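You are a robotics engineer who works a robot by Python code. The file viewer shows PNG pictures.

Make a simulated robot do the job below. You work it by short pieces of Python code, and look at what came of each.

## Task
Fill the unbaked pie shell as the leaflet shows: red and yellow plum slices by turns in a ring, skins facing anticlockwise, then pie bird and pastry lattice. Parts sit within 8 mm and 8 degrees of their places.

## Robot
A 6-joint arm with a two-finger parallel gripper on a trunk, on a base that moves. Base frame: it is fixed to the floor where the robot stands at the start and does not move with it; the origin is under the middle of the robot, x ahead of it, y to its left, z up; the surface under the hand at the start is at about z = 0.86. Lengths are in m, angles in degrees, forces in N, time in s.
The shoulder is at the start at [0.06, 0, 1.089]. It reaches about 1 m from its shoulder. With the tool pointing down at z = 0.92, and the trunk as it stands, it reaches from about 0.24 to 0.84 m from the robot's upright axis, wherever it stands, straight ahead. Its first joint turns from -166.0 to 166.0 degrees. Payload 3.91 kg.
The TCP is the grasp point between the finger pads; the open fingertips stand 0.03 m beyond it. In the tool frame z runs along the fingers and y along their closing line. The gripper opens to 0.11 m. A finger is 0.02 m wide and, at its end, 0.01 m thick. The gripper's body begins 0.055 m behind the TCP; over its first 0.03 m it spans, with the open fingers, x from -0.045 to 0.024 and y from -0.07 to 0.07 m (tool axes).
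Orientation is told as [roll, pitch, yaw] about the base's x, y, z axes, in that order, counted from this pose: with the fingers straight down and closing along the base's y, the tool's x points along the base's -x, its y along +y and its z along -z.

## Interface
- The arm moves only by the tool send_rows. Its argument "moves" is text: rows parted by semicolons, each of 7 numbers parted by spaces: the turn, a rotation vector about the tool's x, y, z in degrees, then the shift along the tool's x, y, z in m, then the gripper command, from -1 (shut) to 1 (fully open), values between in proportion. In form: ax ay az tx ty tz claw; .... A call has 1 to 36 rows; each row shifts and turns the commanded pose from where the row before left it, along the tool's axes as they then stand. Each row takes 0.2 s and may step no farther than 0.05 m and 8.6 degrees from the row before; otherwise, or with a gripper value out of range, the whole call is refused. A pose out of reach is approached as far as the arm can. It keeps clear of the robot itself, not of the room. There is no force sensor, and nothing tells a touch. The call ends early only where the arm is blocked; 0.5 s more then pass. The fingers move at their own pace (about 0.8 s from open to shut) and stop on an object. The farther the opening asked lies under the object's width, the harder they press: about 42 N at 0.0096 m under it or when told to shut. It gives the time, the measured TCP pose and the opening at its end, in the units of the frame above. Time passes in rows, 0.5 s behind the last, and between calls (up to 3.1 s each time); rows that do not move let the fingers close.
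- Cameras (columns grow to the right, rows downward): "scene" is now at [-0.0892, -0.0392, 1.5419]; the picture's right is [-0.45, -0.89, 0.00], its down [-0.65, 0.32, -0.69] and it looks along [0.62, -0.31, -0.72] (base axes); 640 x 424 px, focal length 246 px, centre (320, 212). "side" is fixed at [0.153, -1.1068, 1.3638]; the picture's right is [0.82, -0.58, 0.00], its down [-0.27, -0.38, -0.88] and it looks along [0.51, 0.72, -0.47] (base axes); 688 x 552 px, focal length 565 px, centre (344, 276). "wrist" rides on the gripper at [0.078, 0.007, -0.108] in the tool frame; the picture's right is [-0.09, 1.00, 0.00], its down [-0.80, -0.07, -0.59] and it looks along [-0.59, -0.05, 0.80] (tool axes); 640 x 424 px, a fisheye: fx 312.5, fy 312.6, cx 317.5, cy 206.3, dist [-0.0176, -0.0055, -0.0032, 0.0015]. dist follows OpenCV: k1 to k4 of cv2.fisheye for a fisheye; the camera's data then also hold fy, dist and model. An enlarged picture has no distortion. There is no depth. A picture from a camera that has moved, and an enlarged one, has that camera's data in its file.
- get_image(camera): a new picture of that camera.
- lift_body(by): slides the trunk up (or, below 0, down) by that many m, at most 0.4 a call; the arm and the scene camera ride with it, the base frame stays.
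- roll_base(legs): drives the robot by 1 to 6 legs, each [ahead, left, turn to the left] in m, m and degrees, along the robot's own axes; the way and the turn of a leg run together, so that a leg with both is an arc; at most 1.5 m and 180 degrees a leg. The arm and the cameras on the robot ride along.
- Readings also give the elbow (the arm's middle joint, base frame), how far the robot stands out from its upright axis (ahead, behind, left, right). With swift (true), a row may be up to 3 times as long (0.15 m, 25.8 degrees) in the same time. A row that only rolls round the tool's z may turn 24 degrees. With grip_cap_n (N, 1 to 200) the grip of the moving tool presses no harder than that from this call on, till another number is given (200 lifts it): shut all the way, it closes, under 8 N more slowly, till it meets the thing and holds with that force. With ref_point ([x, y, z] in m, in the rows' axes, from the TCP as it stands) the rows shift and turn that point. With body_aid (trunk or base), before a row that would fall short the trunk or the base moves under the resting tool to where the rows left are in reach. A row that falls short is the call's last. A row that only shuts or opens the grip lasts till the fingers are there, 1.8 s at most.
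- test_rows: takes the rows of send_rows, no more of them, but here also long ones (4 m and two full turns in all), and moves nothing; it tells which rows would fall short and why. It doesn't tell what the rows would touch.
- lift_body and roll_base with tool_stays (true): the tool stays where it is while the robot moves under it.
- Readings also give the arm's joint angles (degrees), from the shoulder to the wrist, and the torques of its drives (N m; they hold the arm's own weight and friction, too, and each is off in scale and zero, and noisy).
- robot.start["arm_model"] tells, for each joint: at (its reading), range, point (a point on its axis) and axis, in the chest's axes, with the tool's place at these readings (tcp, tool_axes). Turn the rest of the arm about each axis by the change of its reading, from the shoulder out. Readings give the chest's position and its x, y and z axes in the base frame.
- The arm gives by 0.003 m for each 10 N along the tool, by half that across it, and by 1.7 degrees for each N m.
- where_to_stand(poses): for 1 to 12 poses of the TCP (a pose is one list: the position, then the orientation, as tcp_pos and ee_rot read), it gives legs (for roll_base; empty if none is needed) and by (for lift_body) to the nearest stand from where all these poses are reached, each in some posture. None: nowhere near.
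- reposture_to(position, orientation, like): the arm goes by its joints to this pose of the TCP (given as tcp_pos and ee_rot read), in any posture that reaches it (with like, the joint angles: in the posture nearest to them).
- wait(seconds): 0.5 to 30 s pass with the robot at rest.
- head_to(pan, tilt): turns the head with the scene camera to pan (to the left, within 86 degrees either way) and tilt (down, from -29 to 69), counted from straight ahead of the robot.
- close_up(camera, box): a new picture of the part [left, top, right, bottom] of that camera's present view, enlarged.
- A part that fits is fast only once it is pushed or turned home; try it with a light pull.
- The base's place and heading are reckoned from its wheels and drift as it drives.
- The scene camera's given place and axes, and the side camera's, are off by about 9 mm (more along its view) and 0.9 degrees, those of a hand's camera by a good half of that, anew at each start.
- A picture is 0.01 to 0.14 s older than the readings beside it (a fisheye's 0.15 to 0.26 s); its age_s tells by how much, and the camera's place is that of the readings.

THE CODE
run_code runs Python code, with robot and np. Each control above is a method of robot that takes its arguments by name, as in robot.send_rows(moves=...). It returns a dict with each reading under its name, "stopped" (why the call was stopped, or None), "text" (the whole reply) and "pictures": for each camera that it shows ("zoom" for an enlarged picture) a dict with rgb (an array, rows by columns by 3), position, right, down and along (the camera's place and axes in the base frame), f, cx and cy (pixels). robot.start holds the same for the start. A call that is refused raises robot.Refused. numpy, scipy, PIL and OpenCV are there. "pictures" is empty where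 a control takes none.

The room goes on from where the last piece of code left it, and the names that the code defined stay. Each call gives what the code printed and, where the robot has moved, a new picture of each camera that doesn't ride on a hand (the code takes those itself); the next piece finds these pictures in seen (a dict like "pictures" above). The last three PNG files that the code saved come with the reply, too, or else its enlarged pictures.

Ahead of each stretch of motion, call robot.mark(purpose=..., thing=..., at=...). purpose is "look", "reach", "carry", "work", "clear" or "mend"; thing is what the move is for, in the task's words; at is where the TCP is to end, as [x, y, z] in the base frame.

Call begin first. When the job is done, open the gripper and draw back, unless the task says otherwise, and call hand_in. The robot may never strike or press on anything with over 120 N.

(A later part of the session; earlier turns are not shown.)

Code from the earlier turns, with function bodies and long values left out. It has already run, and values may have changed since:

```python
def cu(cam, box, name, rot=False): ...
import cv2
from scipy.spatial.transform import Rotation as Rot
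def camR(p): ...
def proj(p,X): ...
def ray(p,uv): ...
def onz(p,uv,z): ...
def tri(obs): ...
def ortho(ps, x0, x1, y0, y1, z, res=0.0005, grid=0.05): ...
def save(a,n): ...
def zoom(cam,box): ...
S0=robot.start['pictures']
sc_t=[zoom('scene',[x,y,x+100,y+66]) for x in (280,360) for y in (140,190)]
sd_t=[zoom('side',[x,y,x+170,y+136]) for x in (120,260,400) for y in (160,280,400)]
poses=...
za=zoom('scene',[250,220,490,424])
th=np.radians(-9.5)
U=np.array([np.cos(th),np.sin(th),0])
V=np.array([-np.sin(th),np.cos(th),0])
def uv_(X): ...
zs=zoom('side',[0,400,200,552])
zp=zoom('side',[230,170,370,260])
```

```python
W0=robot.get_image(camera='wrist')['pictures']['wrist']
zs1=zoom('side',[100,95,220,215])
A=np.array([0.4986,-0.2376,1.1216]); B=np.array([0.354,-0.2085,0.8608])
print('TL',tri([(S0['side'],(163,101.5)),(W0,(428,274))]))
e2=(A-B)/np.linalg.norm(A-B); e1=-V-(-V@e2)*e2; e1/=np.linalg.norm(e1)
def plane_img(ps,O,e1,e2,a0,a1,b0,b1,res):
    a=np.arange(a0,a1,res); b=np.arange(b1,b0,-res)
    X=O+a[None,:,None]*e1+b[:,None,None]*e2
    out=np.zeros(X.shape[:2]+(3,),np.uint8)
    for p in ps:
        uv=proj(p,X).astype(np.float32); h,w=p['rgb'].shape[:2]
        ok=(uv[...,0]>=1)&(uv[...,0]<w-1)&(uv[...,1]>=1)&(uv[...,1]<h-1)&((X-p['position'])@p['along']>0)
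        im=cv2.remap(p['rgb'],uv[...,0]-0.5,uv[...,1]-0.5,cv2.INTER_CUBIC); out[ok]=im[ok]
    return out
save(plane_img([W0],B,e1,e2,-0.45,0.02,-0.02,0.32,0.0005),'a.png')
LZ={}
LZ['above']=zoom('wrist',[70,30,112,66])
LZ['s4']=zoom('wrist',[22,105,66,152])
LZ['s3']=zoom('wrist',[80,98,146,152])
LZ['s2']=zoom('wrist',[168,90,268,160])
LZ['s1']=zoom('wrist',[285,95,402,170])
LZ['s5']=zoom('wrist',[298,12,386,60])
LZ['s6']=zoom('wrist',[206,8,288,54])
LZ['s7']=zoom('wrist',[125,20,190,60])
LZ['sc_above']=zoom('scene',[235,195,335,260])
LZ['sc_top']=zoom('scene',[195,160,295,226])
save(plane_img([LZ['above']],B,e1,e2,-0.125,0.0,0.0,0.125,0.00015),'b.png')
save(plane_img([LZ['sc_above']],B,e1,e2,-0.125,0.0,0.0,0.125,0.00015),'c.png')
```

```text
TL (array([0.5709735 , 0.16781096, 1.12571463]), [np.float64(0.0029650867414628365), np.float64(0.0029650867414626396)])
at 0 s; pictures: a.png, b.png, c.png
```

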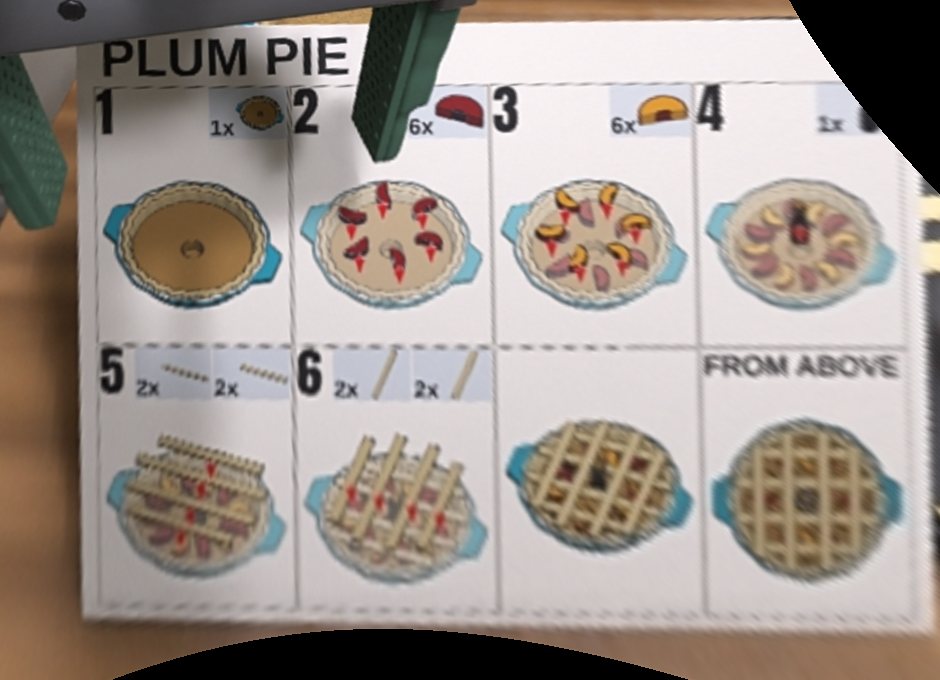

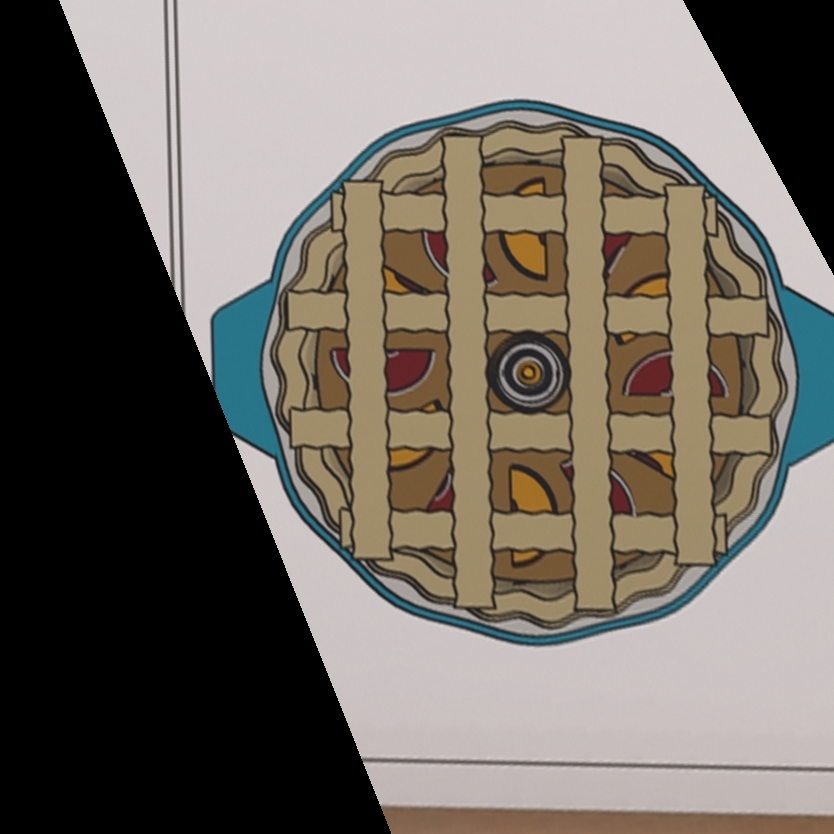

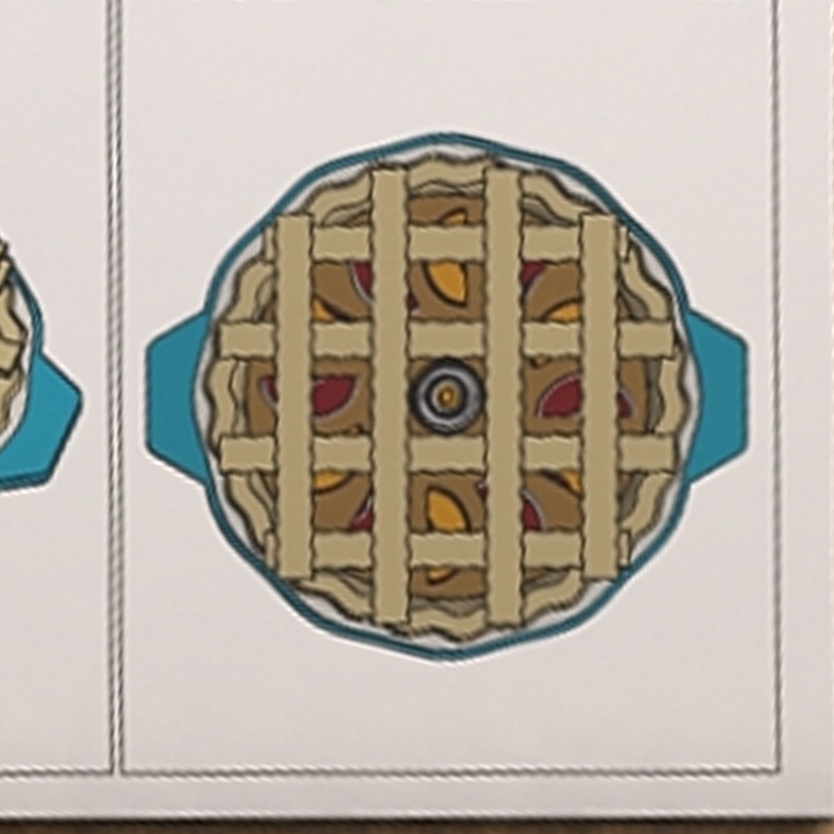

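```python
print(robot.test_rows(moves="0 0 90 -0.45 0 0.2 1")['text'])
print(robot.test_rows(moves="0 0 90 0 0.45 0.2 1")['text'])
AM=robot.start['arm_model']
q0=np.array(AM['at']); AP=np.array(AM['point']); AX=np.array(AM['axis'])
R0=np.diag([-1.,1,-1])
def Rof(rpy): return Rot.from_euler('xyz',rpy,degrees=True).as_matrix()@R0
def rpy_of(R): return Rot.from_matrix(R@R0.T).as_euler('xyz',degrees=True)
def fk(q,chest):
    T=np.eye(4); T[:3,3]=chest; Ts=[]
    for i in range(7):
        if i!=2:
            a=AX[i]/np.linalg.norm(AX[i]); R=Rot.from_rotvec(a*np.radians(q[i]-q0[i])).as_matrix()
            M=np.eye(4); M[:3,:3]=R; M[:3,3]=AP[i]-R@AP[i]; T=T@M
        Ts.append(T.copy())
    p=T[:3,:3]@np.array(AM['tcp'])+T[:3,3]; R=T[:3,:3]@np.array(AM['tool_axes']).T
    return p,R,Ts
from scipy.optimize import least_squares
IDX=[0,1,3,4,5,6]
def ik(p,R,chest,qi):
    def f(x):
        q=np.zeros(7); q[IDX]=x; pp,RR,_=fk(q,chest)
        return np.r_[pp-p,0.2*Rot.from_matrix(RR@R.T).as_rotvec()]*100
    s=least_squares(f,np.array(qi)[IDX],bounds=([-164,-84,2,-164,-115,-400],[164,118,152,164,115,400]))
    q=np.zeros(7); q[IDX]=s.x; return q,np.linalg.norm(s.fun)/100
ch=np.array([0.006,-0.219,1.125])
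for name,p in [('farslice',[0.825,-0.085,0.92]),('farstrip',[0.678,-0.675,0.90]),('R1',[0.42,-0.29,0.895]),('Y1',[0.55,-0.31,0.895]),('centre',[0.755,-0.095,0.92]),('high',[0.755,-0.095,1.05])]:
    q,e=ik(np.array(p),R0,ch,q0); print(name,q.round(1),round(e,4))
save(plane_img([LZ['s4']],B,e1,e2,-0.125,0.01,0.14,0.26,0.00015),'a.png')
save(plane_img([LZ['s7']],B,e1,e2,-0.23,-0.09,0.0,0.125,0.00015),'b.png')
save(plane_img([LZ['s5'],LZ['s6']],B,e1,e2,-0.42,-0.2,0.0,0.14,0.0002),'c.png')
```

```text
would fall short: row 1 (row 1: joint 3 at its end (1 is at the shoulder); short by 0.12 m and 21.0 degrees; no clear posture reaches the last pose from here; it does with the base 0.2 m ahead and 0.0 to the left; with body_aid the robot looks for a place from which the rows are in reach)
every row is in reach
farslice [-14.9  82.9   0.   15.8  -0.   81.4  14.9] 0.0
farstrip [ 31.7  82.5   0.   19.8  -0.   77.7 -31.7] 0.0
R1 [ 9.000e-01  4.700e+01  0.000e+00  1.131e+02 -1.000e-01  2.000e+01
 -8.000e-01] 0.0
Y1 [ 3.  53.7  0.  90.2 -0.  36.1 -3. ] 0.0
centre [-15.6  70.5   0.   43.3  -0.   66.2  15.6] 0.0
high [-15.6  61.6   0.   39.6  -0.   78.8  15.6] 0.0
at 0 s; pictures: scene, side, a.png, b.png, c.png
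```

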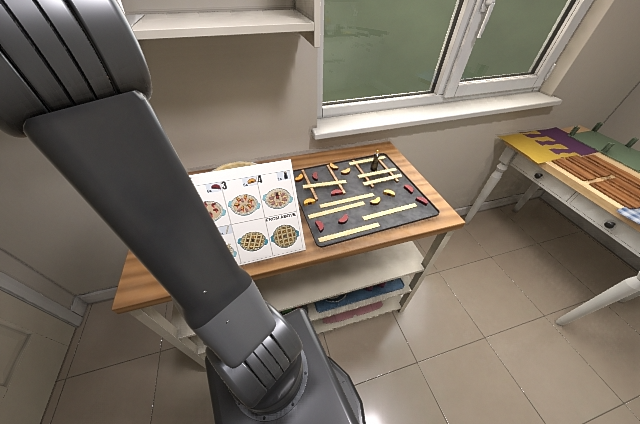

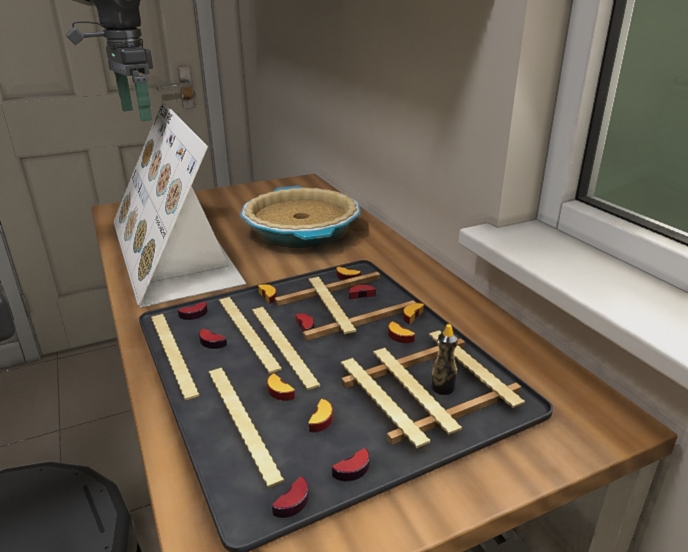

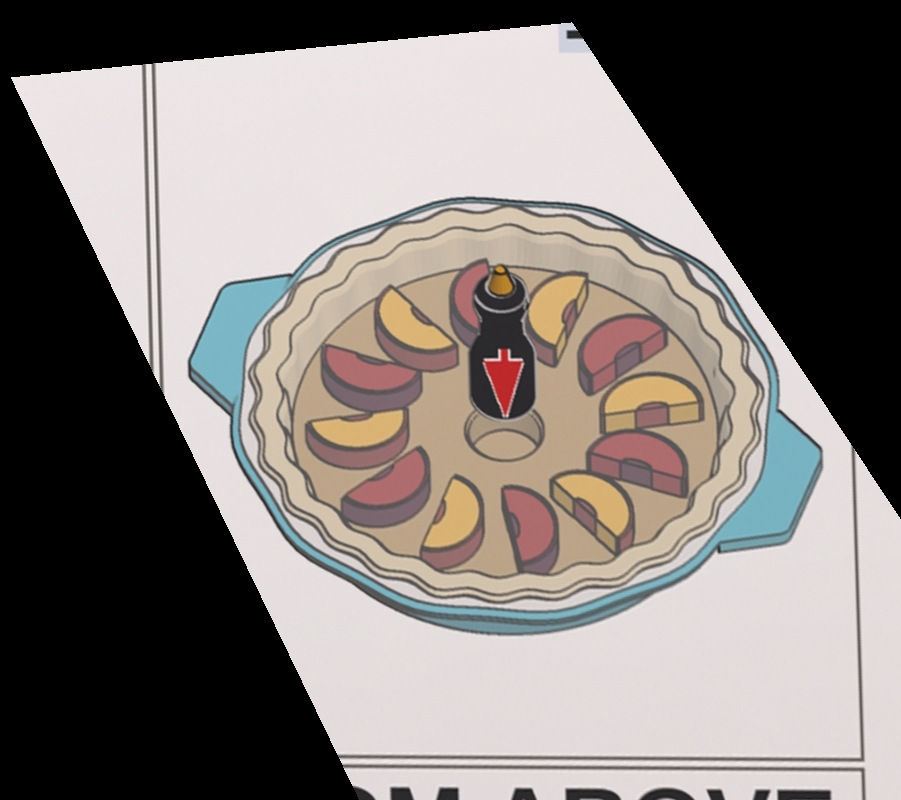

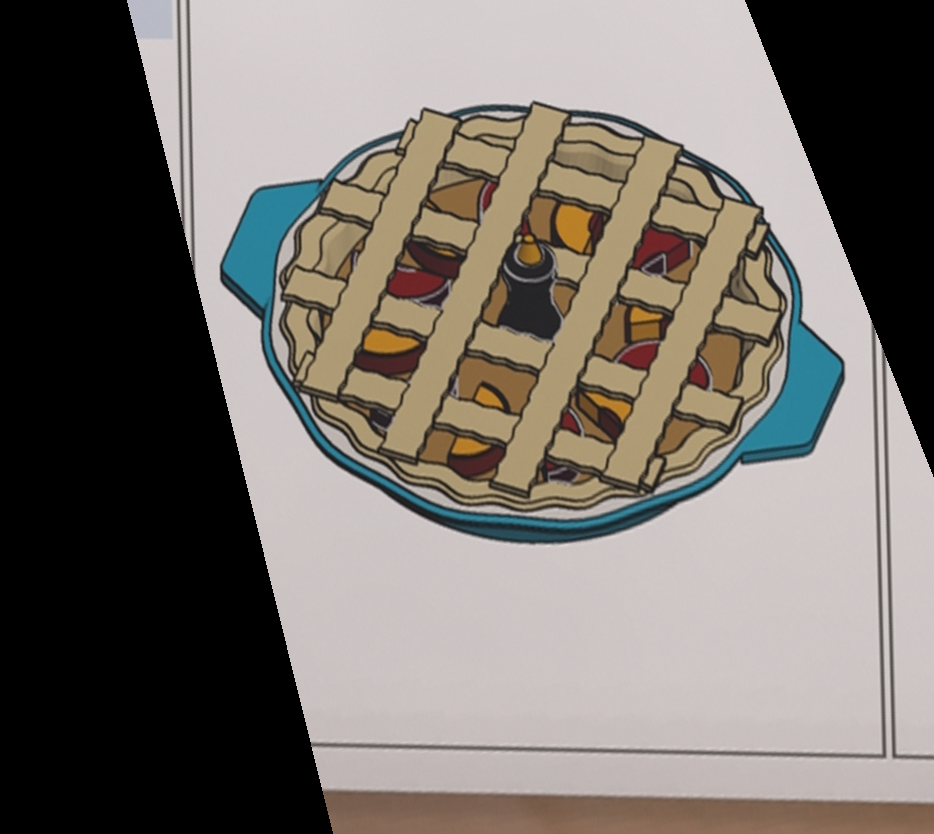

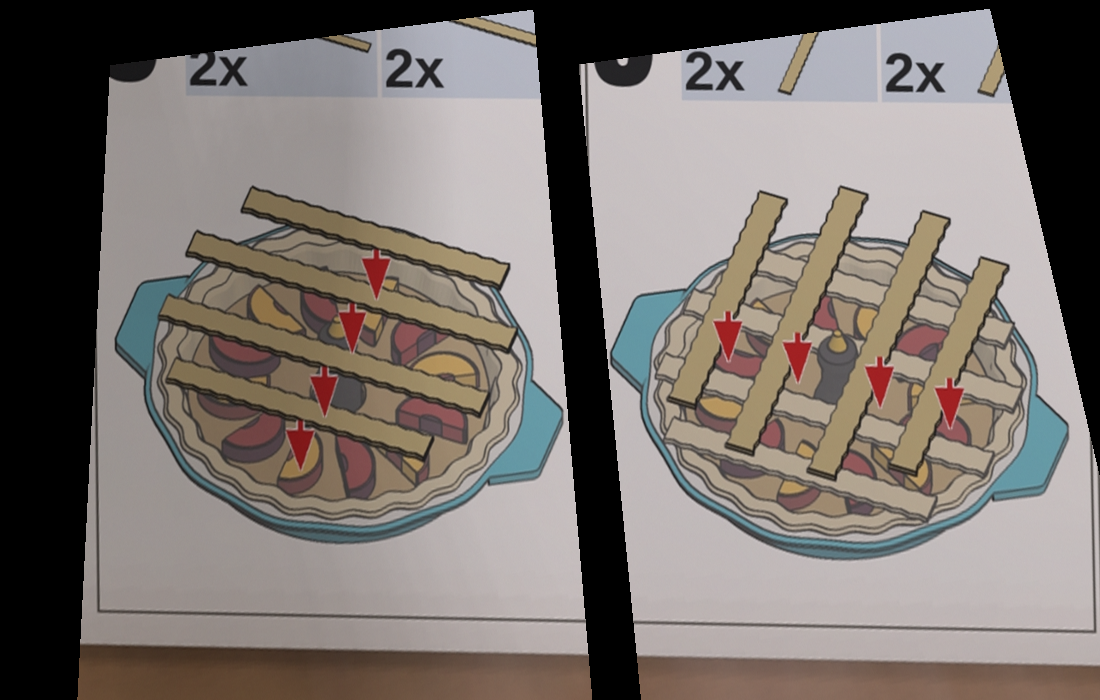

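```python
def show(r):
    print({k:r[k] for k in ('t','stopped','tcp_pos','ee_rot','gripper_width','joint angles','robot x, y, heading','chest position') if k in r})
robot.mark(purpose='reach',thing='red plum slice',at=[0.50,-0.115,1.18])
r=robot.lift_body(by=0.035); show(r)
if r['tcp_pos'][2]>1.172:
    r=robot.roll_base(legs=[[0.005,-0.219,0]]); show(r); print(r['text'])
last=r
```

```text
{'t': 1.1, 'stopped': None, 'tcp_pos': [0.4967, 0.1027, 1.1802], 'ee_rot': [-0.1, 0.2, 0.0], 'gripper_width': 0.1099, 'joint angles': [-21.6, 22.1, 0.0, 85.4, 0.0, 72.5, 21.6], 'robot x, y, heading': [-0.0002, -0.0011, -0.1], 'chest position': [0.0009, 0.0005, 1.1245]}
{'t': 3.1, 'stopped': None, 'tcp_pos': [0.5036, -0.1146, 1.1794], 'ee_rot': [0.0, 0.2, 0.0], 'gripper_width': 0.1099, 'joint angles': [-21.6, 22.1, 0.0, 85.5, 0.0, 72.5, 21.6], 'robot x, y, heading': [0.0055, -0.2204, -0.2], 'chest position': [0.0074, -0.2191, 1.1224]}
t: 3.1
tcp_pos: [0.5036, -0.1146, 1.1794]
ee_rot: [0.0, 0.2, 0.0]
gripper_width: 0.1099
joint angles: [-21.6, 22.1, 0.0, 85.5, 0.0, 72.5, 21.6]
joint torques: [0.07, -16.57, -1.79, -8.86, -1.07, 0.05, -0.02]
elbow: [0.1714, -0.1788, 1.5427]
trunk travel left (down, up): [-0.539, 0.001]
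robot x, y, heading: [0.0055, -0.2204, -0.2]
stands out: [0.544, 0.28, 0.28, 0.28]
chest position: [0.0074, -0.2191, 1.1224]
chest axes: [[1.0, 0.0001, -0.0008], [-0.0001, 1.0, -0.0002], [0.0008, 0.0002, 1.0]]
head pan, tilt: [-26.6, 46.3]
at 3 s; pictures: scene, side
```

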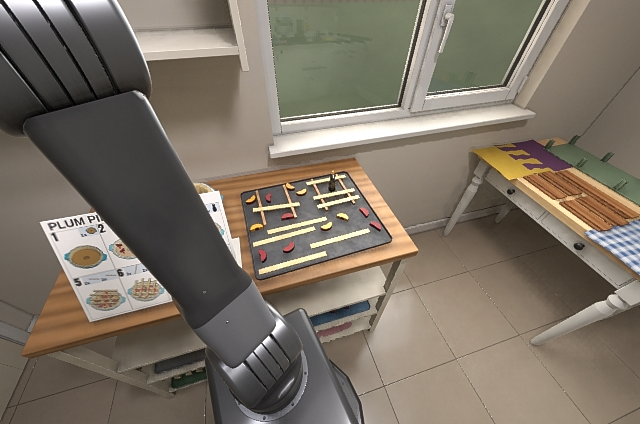

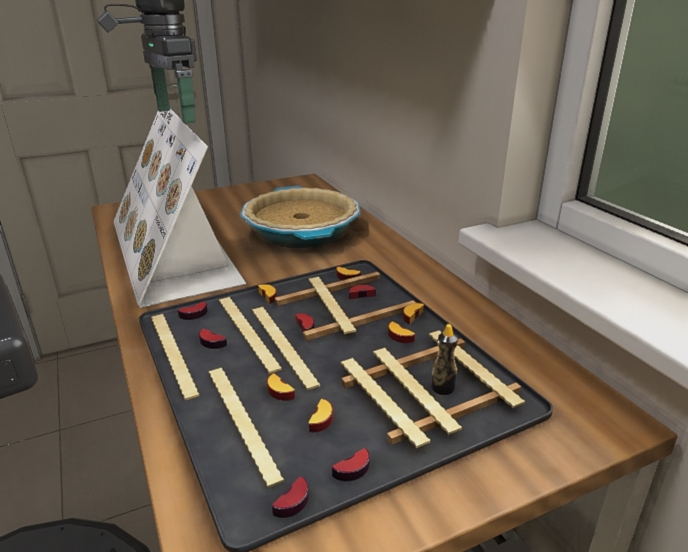

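```python
S1=dict(seen)
sc1=[zoom('scene',[x,y,x+100,y+66]) for x in (230,300) for y in (162,220)]
W1=robot.get_image(camera='wrist')['pictures']['wrist']
save(ortho([S1['scene']]+sc1,0.26,0.80,-0.82,-0.2,0.865,0.0006),'a.png')
save(ortho([S0['side']]+sd_t,0.26,0.80,-0.82,-0.2,0.865,0.0006),'b.png')
save(W1['rgb'],'c.png')
print({k:v for k,v in S1['scene'].items() if k!='rgb'})
```

```text
{'position': array([-0.083 , -0.2584,  1.5771]), 'right': array([-4.469e-01, -8.946e-01,  6.000e-04]), 'down': array([-0.6478,  0.3232, -0.6898]), 'along': array([ 0.6169, -0.3087, -0.724 ]), 'f': 246.5, 'cx': 320.0, 'cy': 212.0, 'age_s': 0.03}
at 3 s; pictures: a.png, b.png, c.png
```

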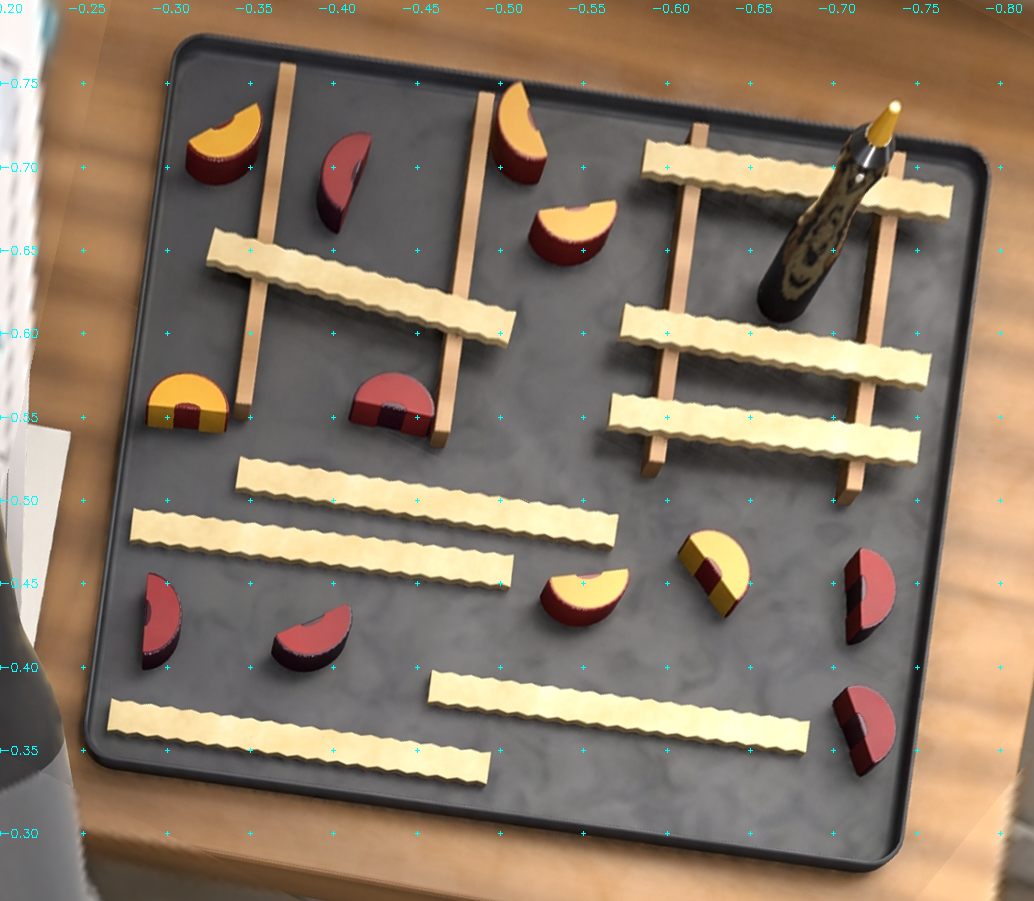

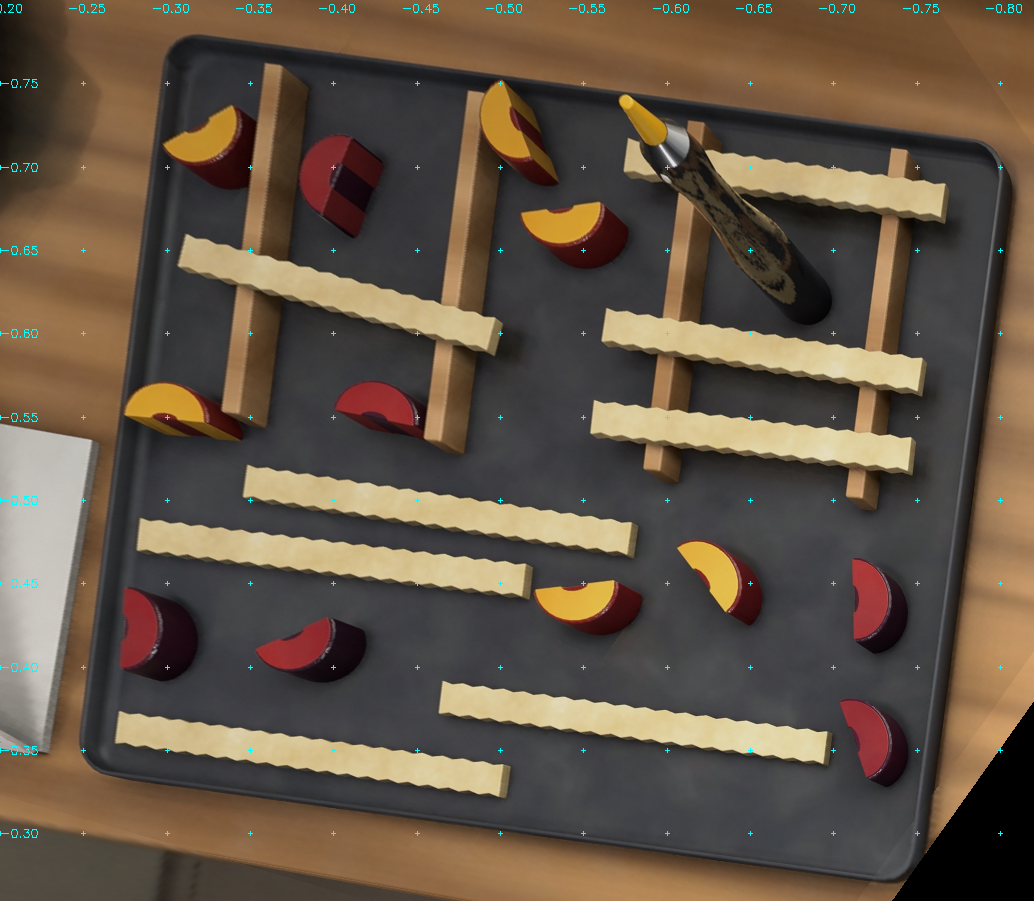

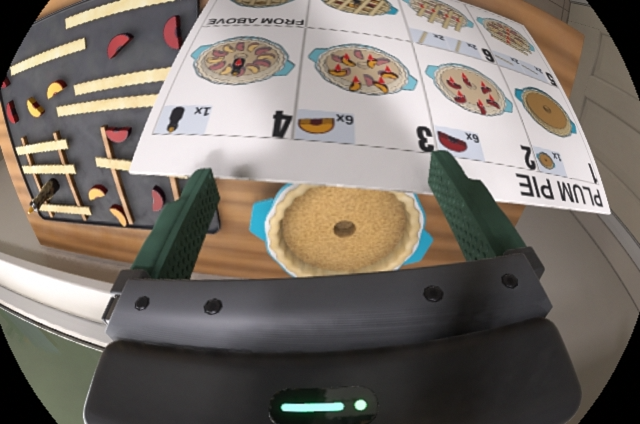

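```python
print({k:v for k,v in W1.items() if k!='rgb'})
r=robot.get_image(camera='wrist'); print({k:v for k,v in r['pictures']['wrist'].items() if k!='rgb'}, r.keys())
P1={}
P1['pie']=zoom('wrist',[245,170,440,285])
P1['trayA']=zoom('wrist',[90,5,200,125])
P1['trayB']=zoom('wrist',[70,100,180,230])
P1['trayC']=zoom('wrist',[15,100,110,230])
P1['trayD']=zoom('wrist',[10,20,100,130])
P1['fl']=zoom('wrist',[150,150,250,250])
P1['fr']=zoom('wrist',[410,135,510,235])
P1['s4']=zoom('wrist',[185,30,295,90])
P1['side_grip']=zoom('side',[115,40,230,132])
print({k:v for k,v in P1['pie'].items() if k!='rgb'})
save(P1['pie']['rgb'],'a.png'); save(P1['side_grip']['rgb'],'b.png'); save(np.hstack([P1['fl']['rgb'],P1['fr']['rgb']]),'c.png')
```

```text
{'position': array([ 0.427 , -0.1091,  1.2873]), 'right': array([ 8.810e-02,  9.961e-01, -8.000e-04]), 'down': array([ 0.8017, -0.0704,  0.5936]), 'along': array([ 0.5914, -0.0529, -0.8047]), 'f': 312.5, 'cx': 317.5, 'cy': 206.3, 'fy': 312.6, 'dist': array([-0.0176, -0.0055, -0.0032,  0.0015]), 'model': 'fisheye', 'age_s': 0.204}
{'position': array([ 0.427 , -0.1091,  1.2873]), 'right': array([ 8.810e-02,  9.961e-01, -8.000e-04]), 'down': array([ 0.8017, -0.0704,  0.5936]), 'along': array([ 0.5914, -0.0529, -0.8047]), 'f': 312.5, 'cx': 317.5, 'cy': 206.3, 'fy': 312.6, 'dist': array([-0.0176, -0.0055, -0.0032,  0.0015]), 'model': 'fisheye', 'age_s': 0.204} dict_keys(['stopped', 'text', 'taken', 'pictures'])
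{'position': array([ 0.427 , -0.1091,  1.2873]), 'right': array([ 8.810e-02,  9.961e-01, -8.000e-04]), 'down': array([ 0.8017, -0.0704,  0.5936]), 'along': array([ 0.5914, -0.0529, -0.8047]), 'f': 959.5, 'cx': 232.2, 'cy': 248.0, 'age_s': 0.204}
at 3 s; pictures: a.png, b.png, c.png
```

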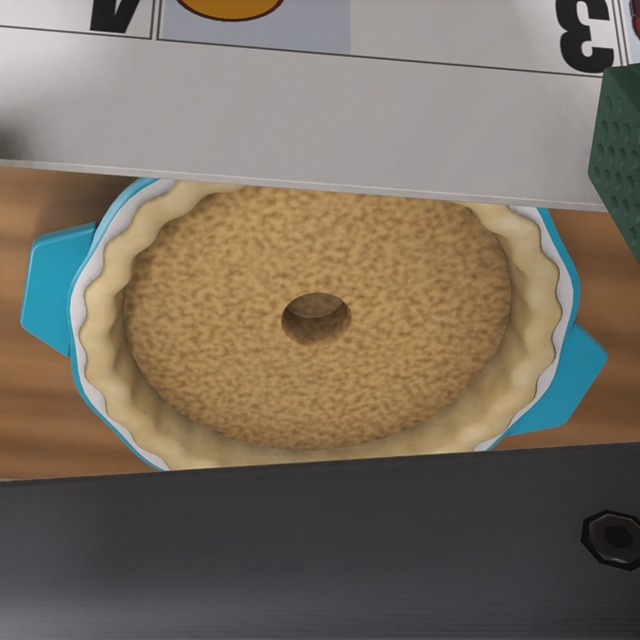

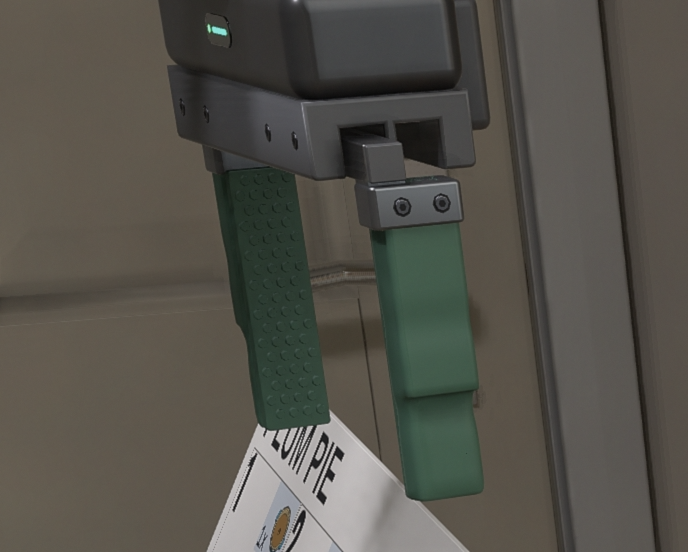

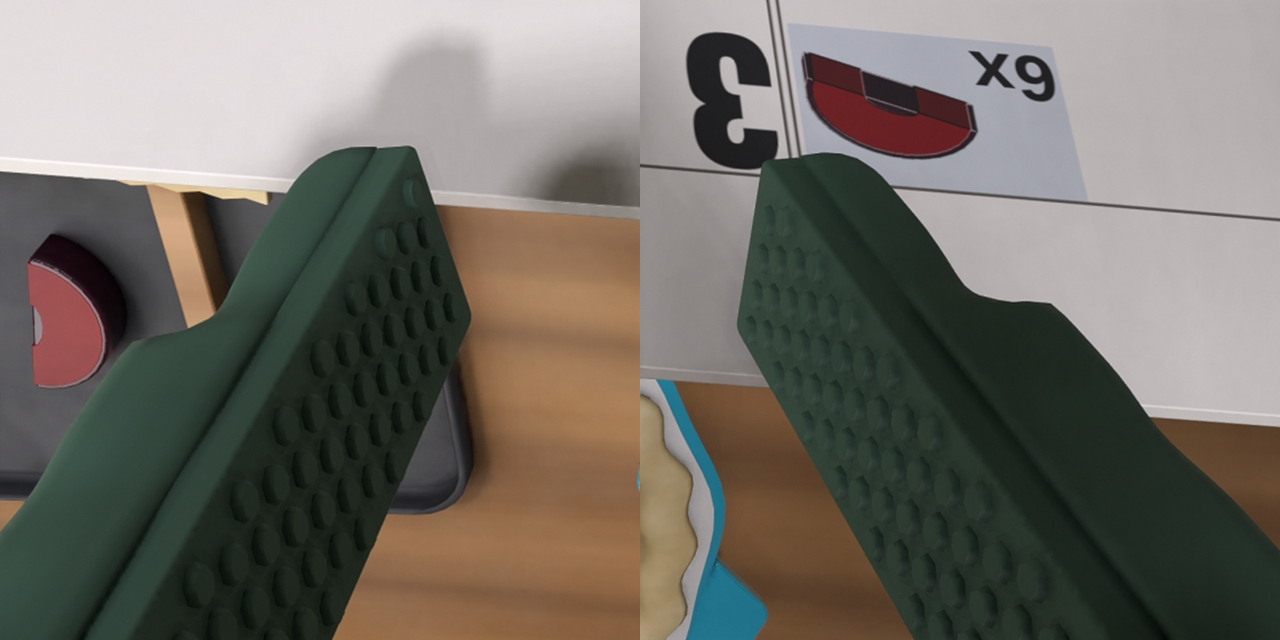

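```python
p1=np.array(last['tcp_pos']); R1=Rof(last['ee_rot'])
for nm,y,obs in (('fl',-0.055,[(415,148),(470,318)]),('fr',0.055,[(123,162),(98,325)])):
    for x,o in zip((0.01,-0.01),obs):
        print(nm,proj(P1[nm],p1+R1@np.array([x,y,0.03])).round(1),o,P1[nm]['f'])
for x,y in ((0.01,0.055),(-0.01,0.055),(0.01,-0.065),(-0.01,-0.065)):
    print('side',proj(P1['side_grip'],p1+R1@np.array([x,y,0.03])).round(1))
print('hole',tri([(P1['pie'],(316,319)),(zp,(350,280))]))
print('hR1',tri([(P1['pie'],(36,236)),(zp,(362,384))]))
print('hR2',tri([(P1['pie'],(24,320)),(zp,(497,369))]))
print('hL2',tri([(P1['pie'],(607,358)),(zp,(232,143))]))
print('hL1',tri([(P1['pie'],(567,425)),(zp,(338,133))]))
print(R1.T@(W1['position']-p1), R1.T@camR(W1).T)
p0=np.array(robot.start['tcp_pos']);R_0=Rof(robot.start['ee_rot'])
print(R_0.T@(W0['position']-p0), R_0.T@camR(W0).T)
save(ortho([W1,P1['trayA'],P1['trayB'],P1['trayC'],P1['trayD']],0.26,0.80,-0.82,-0.2,0.865,0.0006),'a.png')
save(ortho([W1,P1['pie']],0.58,0.92,-0.28,0.08,0.89,0.0004),'b.png')
```

```text
fl [417.9  96.4] (415, 148) 1656.1
fl [477.6 275.4] (470, 318) 1656.1
fr [102.5 117.5] (123, 162) 1503.1
fr [ 77.2 292.5] (98, 325) 1503.1
side [291.5 426.5]
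side [355.1 418.9]
side [441.4 499.4]
side [509.2 490.3]
hole (array([ 0.75873391, -0.0938635 ,  0.89805917]), [np.float64(0.003812838016484343), np.float64(0.0038128380164840904)])
hR1 (array([ 0.68325933, -0.22603407,  0.91276494]), [np.float64(0.0029200956453505934), np.float64(0.002920095645350881)])
hR2 (array([ 0.73626433, -0.24370936,  0.91194149]), [np.float64(0.0023251803329027857), np.float64(0.0023251803329025966)])
hL2 (array([0.78291382, 0.05548552, 0.91636941]), [np.float64(0.0037767986084627954), np.float64(0.0037767986084627178)])
hL1 (array([0.83451469, 0.04118888, 0.91497809]), [np.float64(0.003102573579648639), np.float64(0.003102573579648726)])
[ 0.07697617  0.0055     -0.10763196] [[-8.81022558e-02 -7.99623065e-01 -5.94205324e-01]
 [ 9.96100000e-01 -7.04000000e-02 -5.29000000e-02]
 [ 4.92468736e-04 -5.96394839e-01  8.02630726e-01]]
[ 0.07588855  0.0053     -0.10796771] [[-0.08880388 -0.80076293 -0.59240374]
 [ 0.996      -0.07       -0.0545    ]
 [ 0.00214501 -0.5948985   0.80376729]]
at 3 s; pictures: a.png, b.png
```

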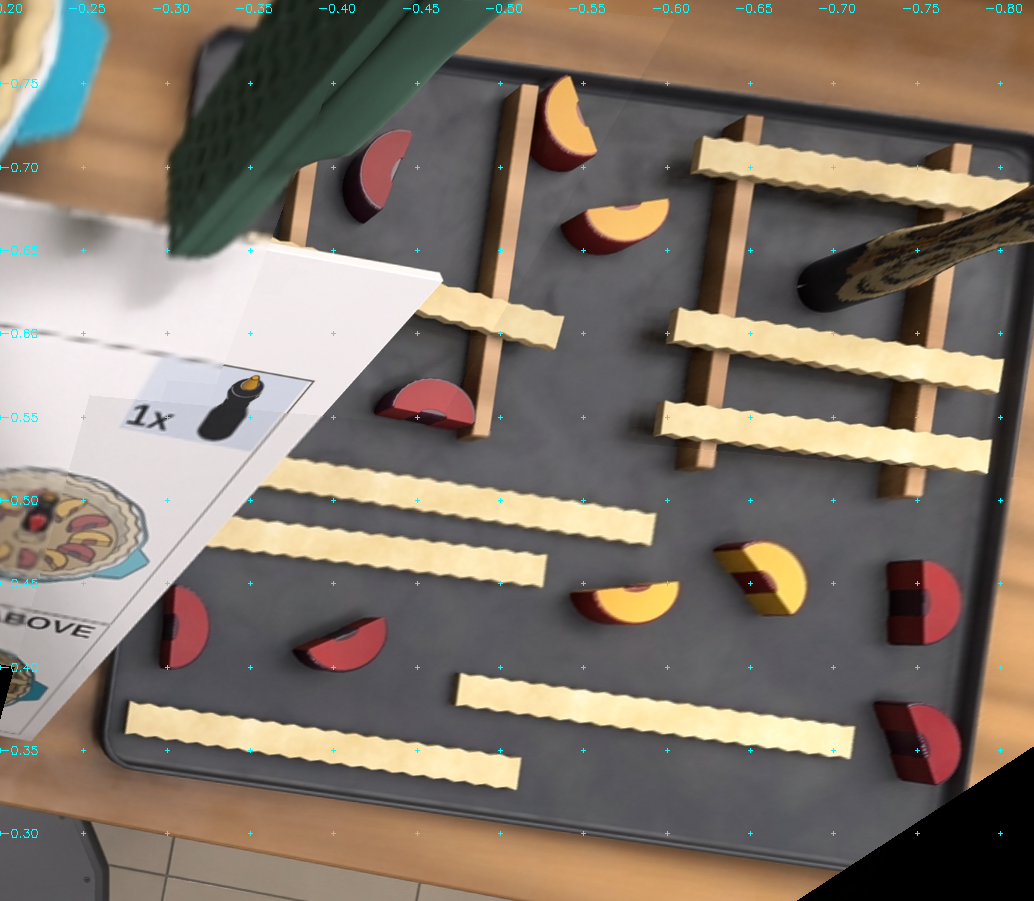

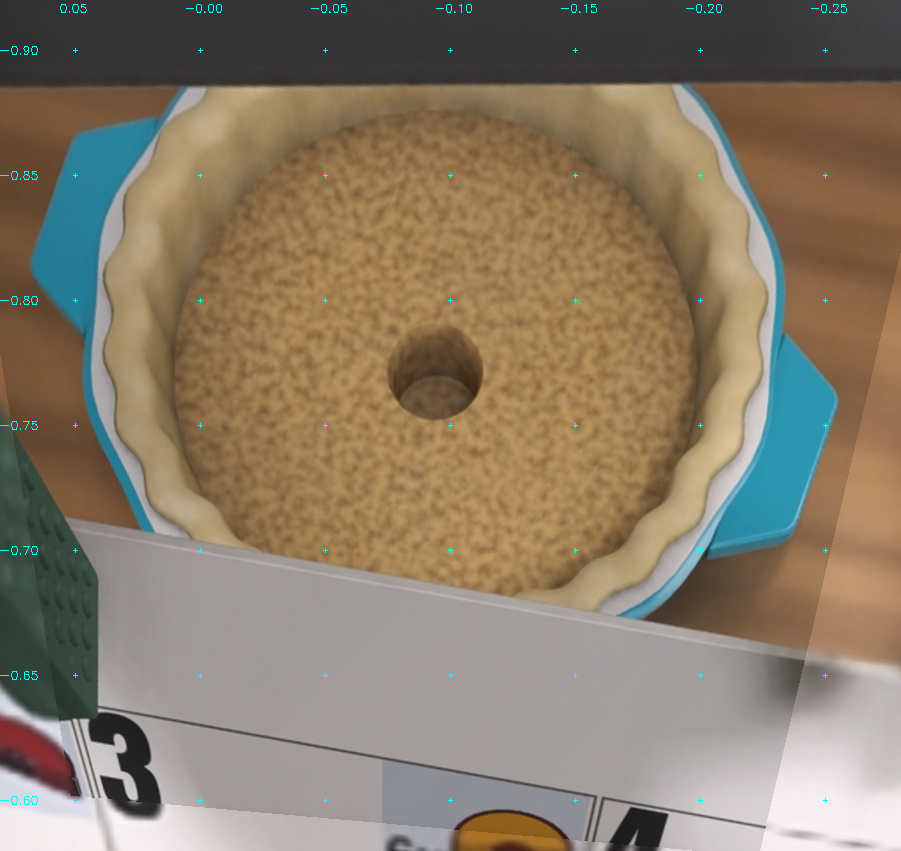

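```python
from scipy.spatial.transform import Slerp
from scipy.interpolate import CubicSpline, PchipInterpolator
from scipy.spatial import cKDTree
CH=np.array([0.0065,-0.2198,1.1235])
# leaflet wedge as a point cloud
TLp=np.array([0.571,0.168,1.1257]); Lv=TLp-A; Bk=np.array([0.545,-0.246,0.86])
pts=[]
for s in np.linspace(0,1,82):
    for t in np.linspace(0,1,50):
        pts.append(A+(B-A)*t+Lv*s); pts.append(A+(Bk-A)*t+Lv*s)
for t in np.linspace(0,1,50):
    for w in np.linspace(0,1,30): pts.append(A+((B-A)*w+(Bk-A)*(1-w))*t)
LEAF=cKDTree(np.array(pts))
fa=AX[4]/np.linalg.norm(AX[4]); lat=AX[1]/np.linalg.norm(AX[1])
Wc=AP[4]+fa*((AP[5]-AP[4])@fa)
ua=(AP[2]-AP[1]); ua/=np.linalg.norm(ua)
RAD=dict(upper=0.055,elbow=0.07,fore=0.045,wrist=0.05,hand=0.045,cam=0.025)
def seg(a,b,n): return a+np.linspace(0,1,n)[:,None]*(b-a)
def arm_pts(q,width=0.11):
    p,R,Ts=fk(q,CH); tf=lambda T,X: X@T[:3,:3].T+T[:3,3]
    hw=max(0.058,width/2+0.016)
    box=np.array([[x,y,z] for x in (-0.045,-0.01,0.024) for y in np.linspace(-hw,hw,7) for z in (-0.055,-0.08,-0.11)])
    fing=np.array([[0,s*(width/2+0.005),z] for s in (-1,1) for z in np.linspace(-0.05,0.02,5)])
    return [('upper',tf(Ts[1],seg(AP[1],AP[1]+ua*0.41,16)),RAD['upper']),('elbow',tf(Ts[1],AP[3][None]),RAD['elbow']),
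      ('fore',tf(Ts[3],seg(Wc-fa*0.35,Wc,24)),RAD['fore']),('wrist',tf(Ts[4],seg(Wc,AP[5],5)),RAD['wrist']),
      ('hand',p+seg(np.array([0,0,-0.205]),np.array([0,0,-0.11]),6)@R.T,RAD['hand']),('body',p+box@R.T,0.0),('fing',p+fing@R.T,0.012),
      ('cam',(p+R@np.array([0.08,0.007,-0.112]))[None],RAD['cam'])]
def clear(q,width=0.11):
    return min((float(LEAF.query(X)[0].min()-r),n) for n,X,r in arm_pts(q,width))
def Rg(yaw,tilt=0,roll=0):
    # tool down, turned by yaw; tilt>0 leans the wrist toward the tool's +x (camera side); roll>0 leans it toward the tool's +y
    return Rof([0,0,yaw])@Rot.from_euler('y',-tilt,degrees=True).as_matrix()@Rot.from_euler('x',roll,degrees=True).as_matrix()
class St: pass
st=St(); st.p=np.array([0.5040,-0.1155,1.1800]); st.a=np.array([0.,0,0]); st.g=1.0; st.q=np.array(last['joint angles']); st.log=[]
def g_of(w): return float(np.clip(w/0.055-1,-1,1))
def plan(wps,vmax=0.04,wmax=8.0,start=None,slow_end=True):
    # wps: list of (pos, (yaw,tilt,roll), grip); smooth path, returns samples
    s0=start or (st.p,st.a,st.g)
    K=np.array([np.r_[w[0],(list(w[1])+[0,0])[:3],w[2]] for w in [s0]+list(wps)],float)
    cost=lambda d: np.maximum(np.linalg.norm(d[:,:3],axis=1)/vmax,np.linalg.norm(d[:,3:6],axis=1)/wmax)
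    t=np.r_[0,np.cumsum(np.maximum(cost(np.diff(K,axis=0)),1e-3))]
    tt=np.linspace(0,t[-1],400); D=PchipInterpolator(t,K,axis=0)(tt)
    s=np.r_[0,np.cumsum(cost(np.diff(D,axis=0))+1e-9)]
    L=s[-1]
    if slow_end:
        n=max(2,int(np.ceil(L+1.0))); w=np.ones(n); w[0]=0.6; w[-1]=0.4
    else:
        n=max(1,int(np.ceil(L))); w=np.ones(n)
    sv=np.cumsum(w)/w.sum()*L
    return np.array([[np.interp(x,s,D[:,k]) for k in range(7)] for x in sv])
def check(path,verbose=True,q=None):
    q=st.q.copy() if q is None else q; worst=(9,'',None); emax=0; qs=[]
    for w in path:
        q,e=ik(w[:3],Rg(*w[3:6]),CH,q); c=clear(q,(w[6]+1)*0.055); emax=max(emax,e); qs.append(q)
        if c[0]<worst[0]: worst=(round(c[0],3),c[1],w[:4].round(3))
    qs=np.array(qs)
    if verbose: print('rows',len(path),'clear',worst,'ikerr',round(emax,4),'q4min',qs[:,3].min().round(1),'q5',qs[:,4].min().round(0),qs[:,4].max().round(0),'q6min',qs[:,5].min().round(0),'q7',qs[:,6].min().round(0),qs[:,6].max().round(0))
    return worst,emax,qs
def rows_of(path):
    p,R=st.p.copy(),Rg(*st.a); out=[]
    for w in path:
        Rn=Rg(*w[3:6]); rv=np.degrees(Rot.from_matrix(R.T@Rn).as_rotvec()); t=R.T@(w[:3]-p)
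        out.append('%.4f %.4f %.4f %.6f %.6f %.6f %.4f'%(*rv,*t,w[6])); p,R=w[:3],Rn
    return '; '.join(out)
def run(path,minclear=0.012,**kw):
    path=np.asarray(path); worst,e,qs=check(path)
    assert worst[0]>minclear and e<0.001,'unsafe'
    for i in range(0,len(path),36):
        part=path[i:i+36]
        r=robot.send_rows(moves=rows_of(part),**kw)
        st.p=part[-1,:3].copy(); st.a=part[-1,3:6].copy(); st.g=part[-1,6]; st.q=np.array(r['joint angles']); st.r=r
        dp=np.array(r['tcp_pos'])-st.p; dr=np.degrees(Rot.from_matrix(Rof(r['ee_rot'])@Rg(*st.a).T).as_rotvec())
        st.log.append((st.p.copy(),st.a.copy(),r))
        print('t',r['t'],'stopped',r['stopped'],'cmd',st.p.round(4),st.a.round(1),'dp mm',(dp*1000).round(1),'dr',dr.round(2),'w',r['gripper_width'],'tq',r['joint torques'],'chest',r['chest position'])
        if r['stopped']: print(r['text']); raise RuntimeError('stopped')
    return r
print(Rg(0,15)@np.array([0,0,-1]), Rg(0,0,10)@np.array([0,0,-1]))
pa=plan([([0.61,-0.24,1.16],(-25,),g_of(0.08))]); check(pa)
pb=plan([([0.61,-0.24,1.16],(-25,),g_of(0.08)),([0.575,-0.39,1.06],(-75,),g_of(0.055)),([0.552,-0.432,0.96],(-98,),g_of(0.045)),([0.552,-0.432,0.90],(-98,),g_of(0.045))]); _=check(pb)
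```

```text
[-0.25881905  0.          0.96592583] [0.         0.17364818 0.98480775]
rows 6 clear (0.023, 'fing', array([ 0.517, -0.13 ,  1.178, -3.   ])) ikerr 0.0 q4min 69.8 q5 -0.0 -0.0 q6min 73.0 q7 22.0 30.0
rows 17 clear (0.024, 'fing', array([ 0.522, -0.13 ,  1.179, -2.476])) ikerr 0.0 q4min 69.8 q5 -0.0 -0.0 q6min 41.0 q7 22.0 82.0
at 3 s; pictures: none, as the robot has not moved
```

```python
VIEWS=[]
def wview(name):
    p=robot.get_image(camera='wrist')['pictures']['wrist']
    v=dict(name=name,p=st.p.copy(),R=Rg(*st.a),full=p,z=[],r=st.r); VIEWS.append(v); return v
def wzoom(v,X,half):
    uv=proj(v['full'],X); b=[max(0,uv[0]-half),max(0,uv[1]-half),min(640,uv[0]+half),min(424,uv[1]+half)]
    z=zoom('wrist',b); v['z'].append(z); return z
robot.mark(purpose='reach',thing='red plum slice',at=[0.552,-0.432,0.895])
run(plan([([0.61,-0.24,1.16],(-20,),g_of(0.09))]))
v2=wview('v2'); save(v2['full']['rgb'],'a.png')
print(v2['R'].T@(v2['full']['position']-v2['p']))
```

```text
rows 6 clear (0.023, 'fing', array([ 0.517, -0.13 ,  1.178, -2.4  ])) ikerr 0.0 q4min 69.8 q5 -0.0 -0.0 q6min 73.0 q7 22.0 25.0
t 6.1 stopped None cmd [ 0.61 -0.24  1.16] [-20.   0.   0.] dp mm [-2.5 -1.6  0. ] dr [ 0.09 -0.03  0.2 ] w 0.0899 tq [-0.01, -21.69, -1.72, -8.84, -1.0, -0.09, 0.11] chest [0.0074, -0.2189, 1.1242]
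[ 0.08020794  0.00283845 -0.1076    ]
at 6 s; pictures: scene, side, a.png
```

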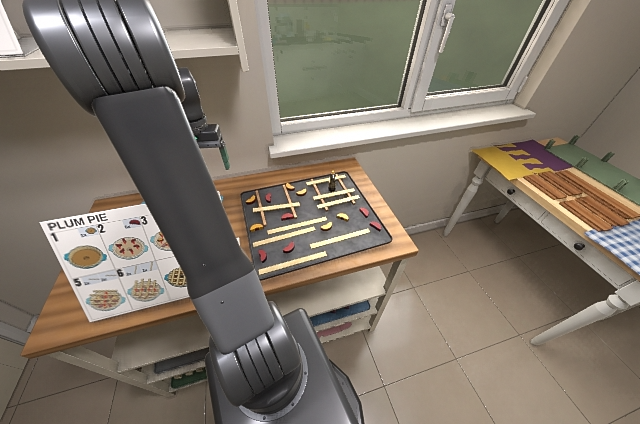

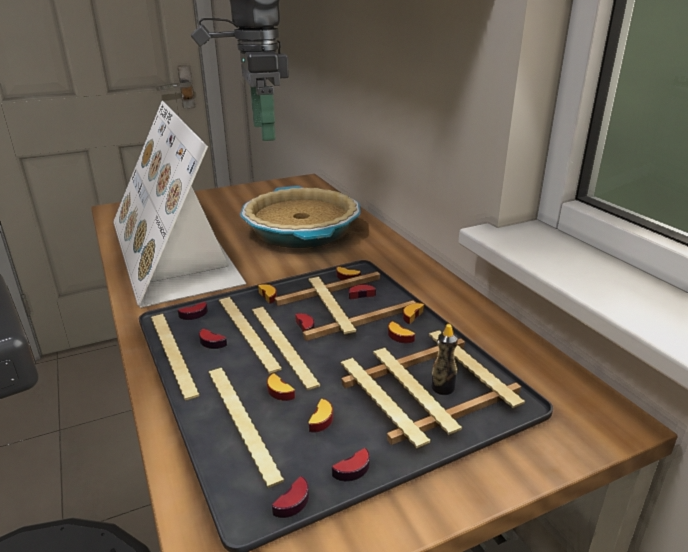

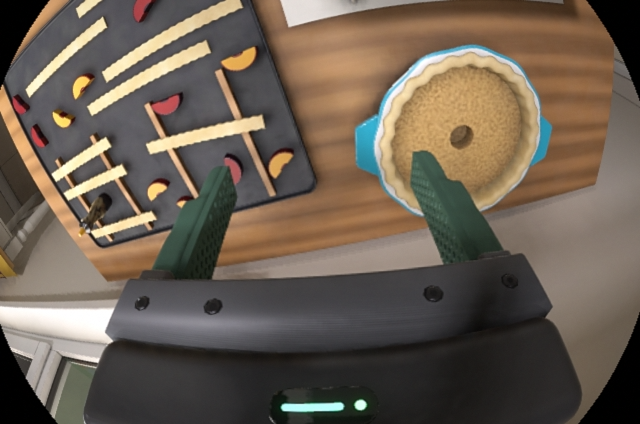

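```python
def ftip_zooms(v,w):
    v['w']=w
    v['fl']=zoom('wrist',np.r_[proj(v['full'],v['p']+v['R']@np.array([0,-w/2,0.025]))-45,proj(v['full'],v['p']+v['R']@np.array([0,-w/2,0.025]))+45])
    v['fr']=zoom('wrist',np.r_[proj(v['full'],v['p']+v['R']@np.array([0,w/2,0.025]))-45,proj(v['full'],v['p']+v['R']@np.array([0,w/2,0.025]))+45])
def side_zoom(v):
    c=proj(S0['side'],v['p']); v['side']=zoom('side',[c[0]-57,c[1]-52,c[0]+57,c[1]+40])
v1=dict(name='v1',p=np.array([0.5040,-0.1155,1.1800]),R=Rg(0),full=W1,z=[P1[k] for k in ('trayA','trayB','trayC','trayD','pie')],r=last,fl=P1['fl'],fr=P1['fr'],w=0.11,side=P1['side_grip']); VIEWS.insert(0,v1)
v2['pie']=zoom('wrist',[352,35,556,225]); v2['z'].append(v2['pie'])
v2['hole']=zoom('wrist',[405,80,515,190]); v2['z'].append(v2['hole'])
for b in ([150,0,290,110],[140,80,300,210],[50,20,170,140],[45,120,175,250],[15,10,110,110]): v2['z'].append(zoom('wrist',b))
ftip_zooms(v2,0.09); side_zoom(v2)
run(plan([([0.575,-0.38,1.05],(-70,),g_of(0.06))]))
v3=wview('v3'); save(v3['full']['rgb'],'a.png'); ftip_zooms(v3,0.06); side_zoom(v3)
save(v2['pie']['rgb'],'b.png')
print(v3['R'].T@(v3['full']['position']-v3['p']))
```

```text
rows 8 clear (0.065, 'cam', array([  0.582,  -0.352,   1.072, -60.   ])) ikerr 0.0 q4min 71.1 q5 -0.0 -0.0 q6min 60.0 q7 28.0 60.0
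t 8.4 stopped None cmd [ 0.575 -0.38   1.05 ] [-70.   0.   0.] dp mm [-2.6 -1.6  2.1] dr [ 0.13 -0.06  0.2 ] w 0.065 tq [0.34, -23.1, -1.5, -7.48, -0.95, 0.04, 0.03] chest [0.0073, -0.2194, 1.1242]
[ 0.0768057   0.00358532 -0.1091    ]
at 8 s; pictures: scene, side, a.png, b.png
```

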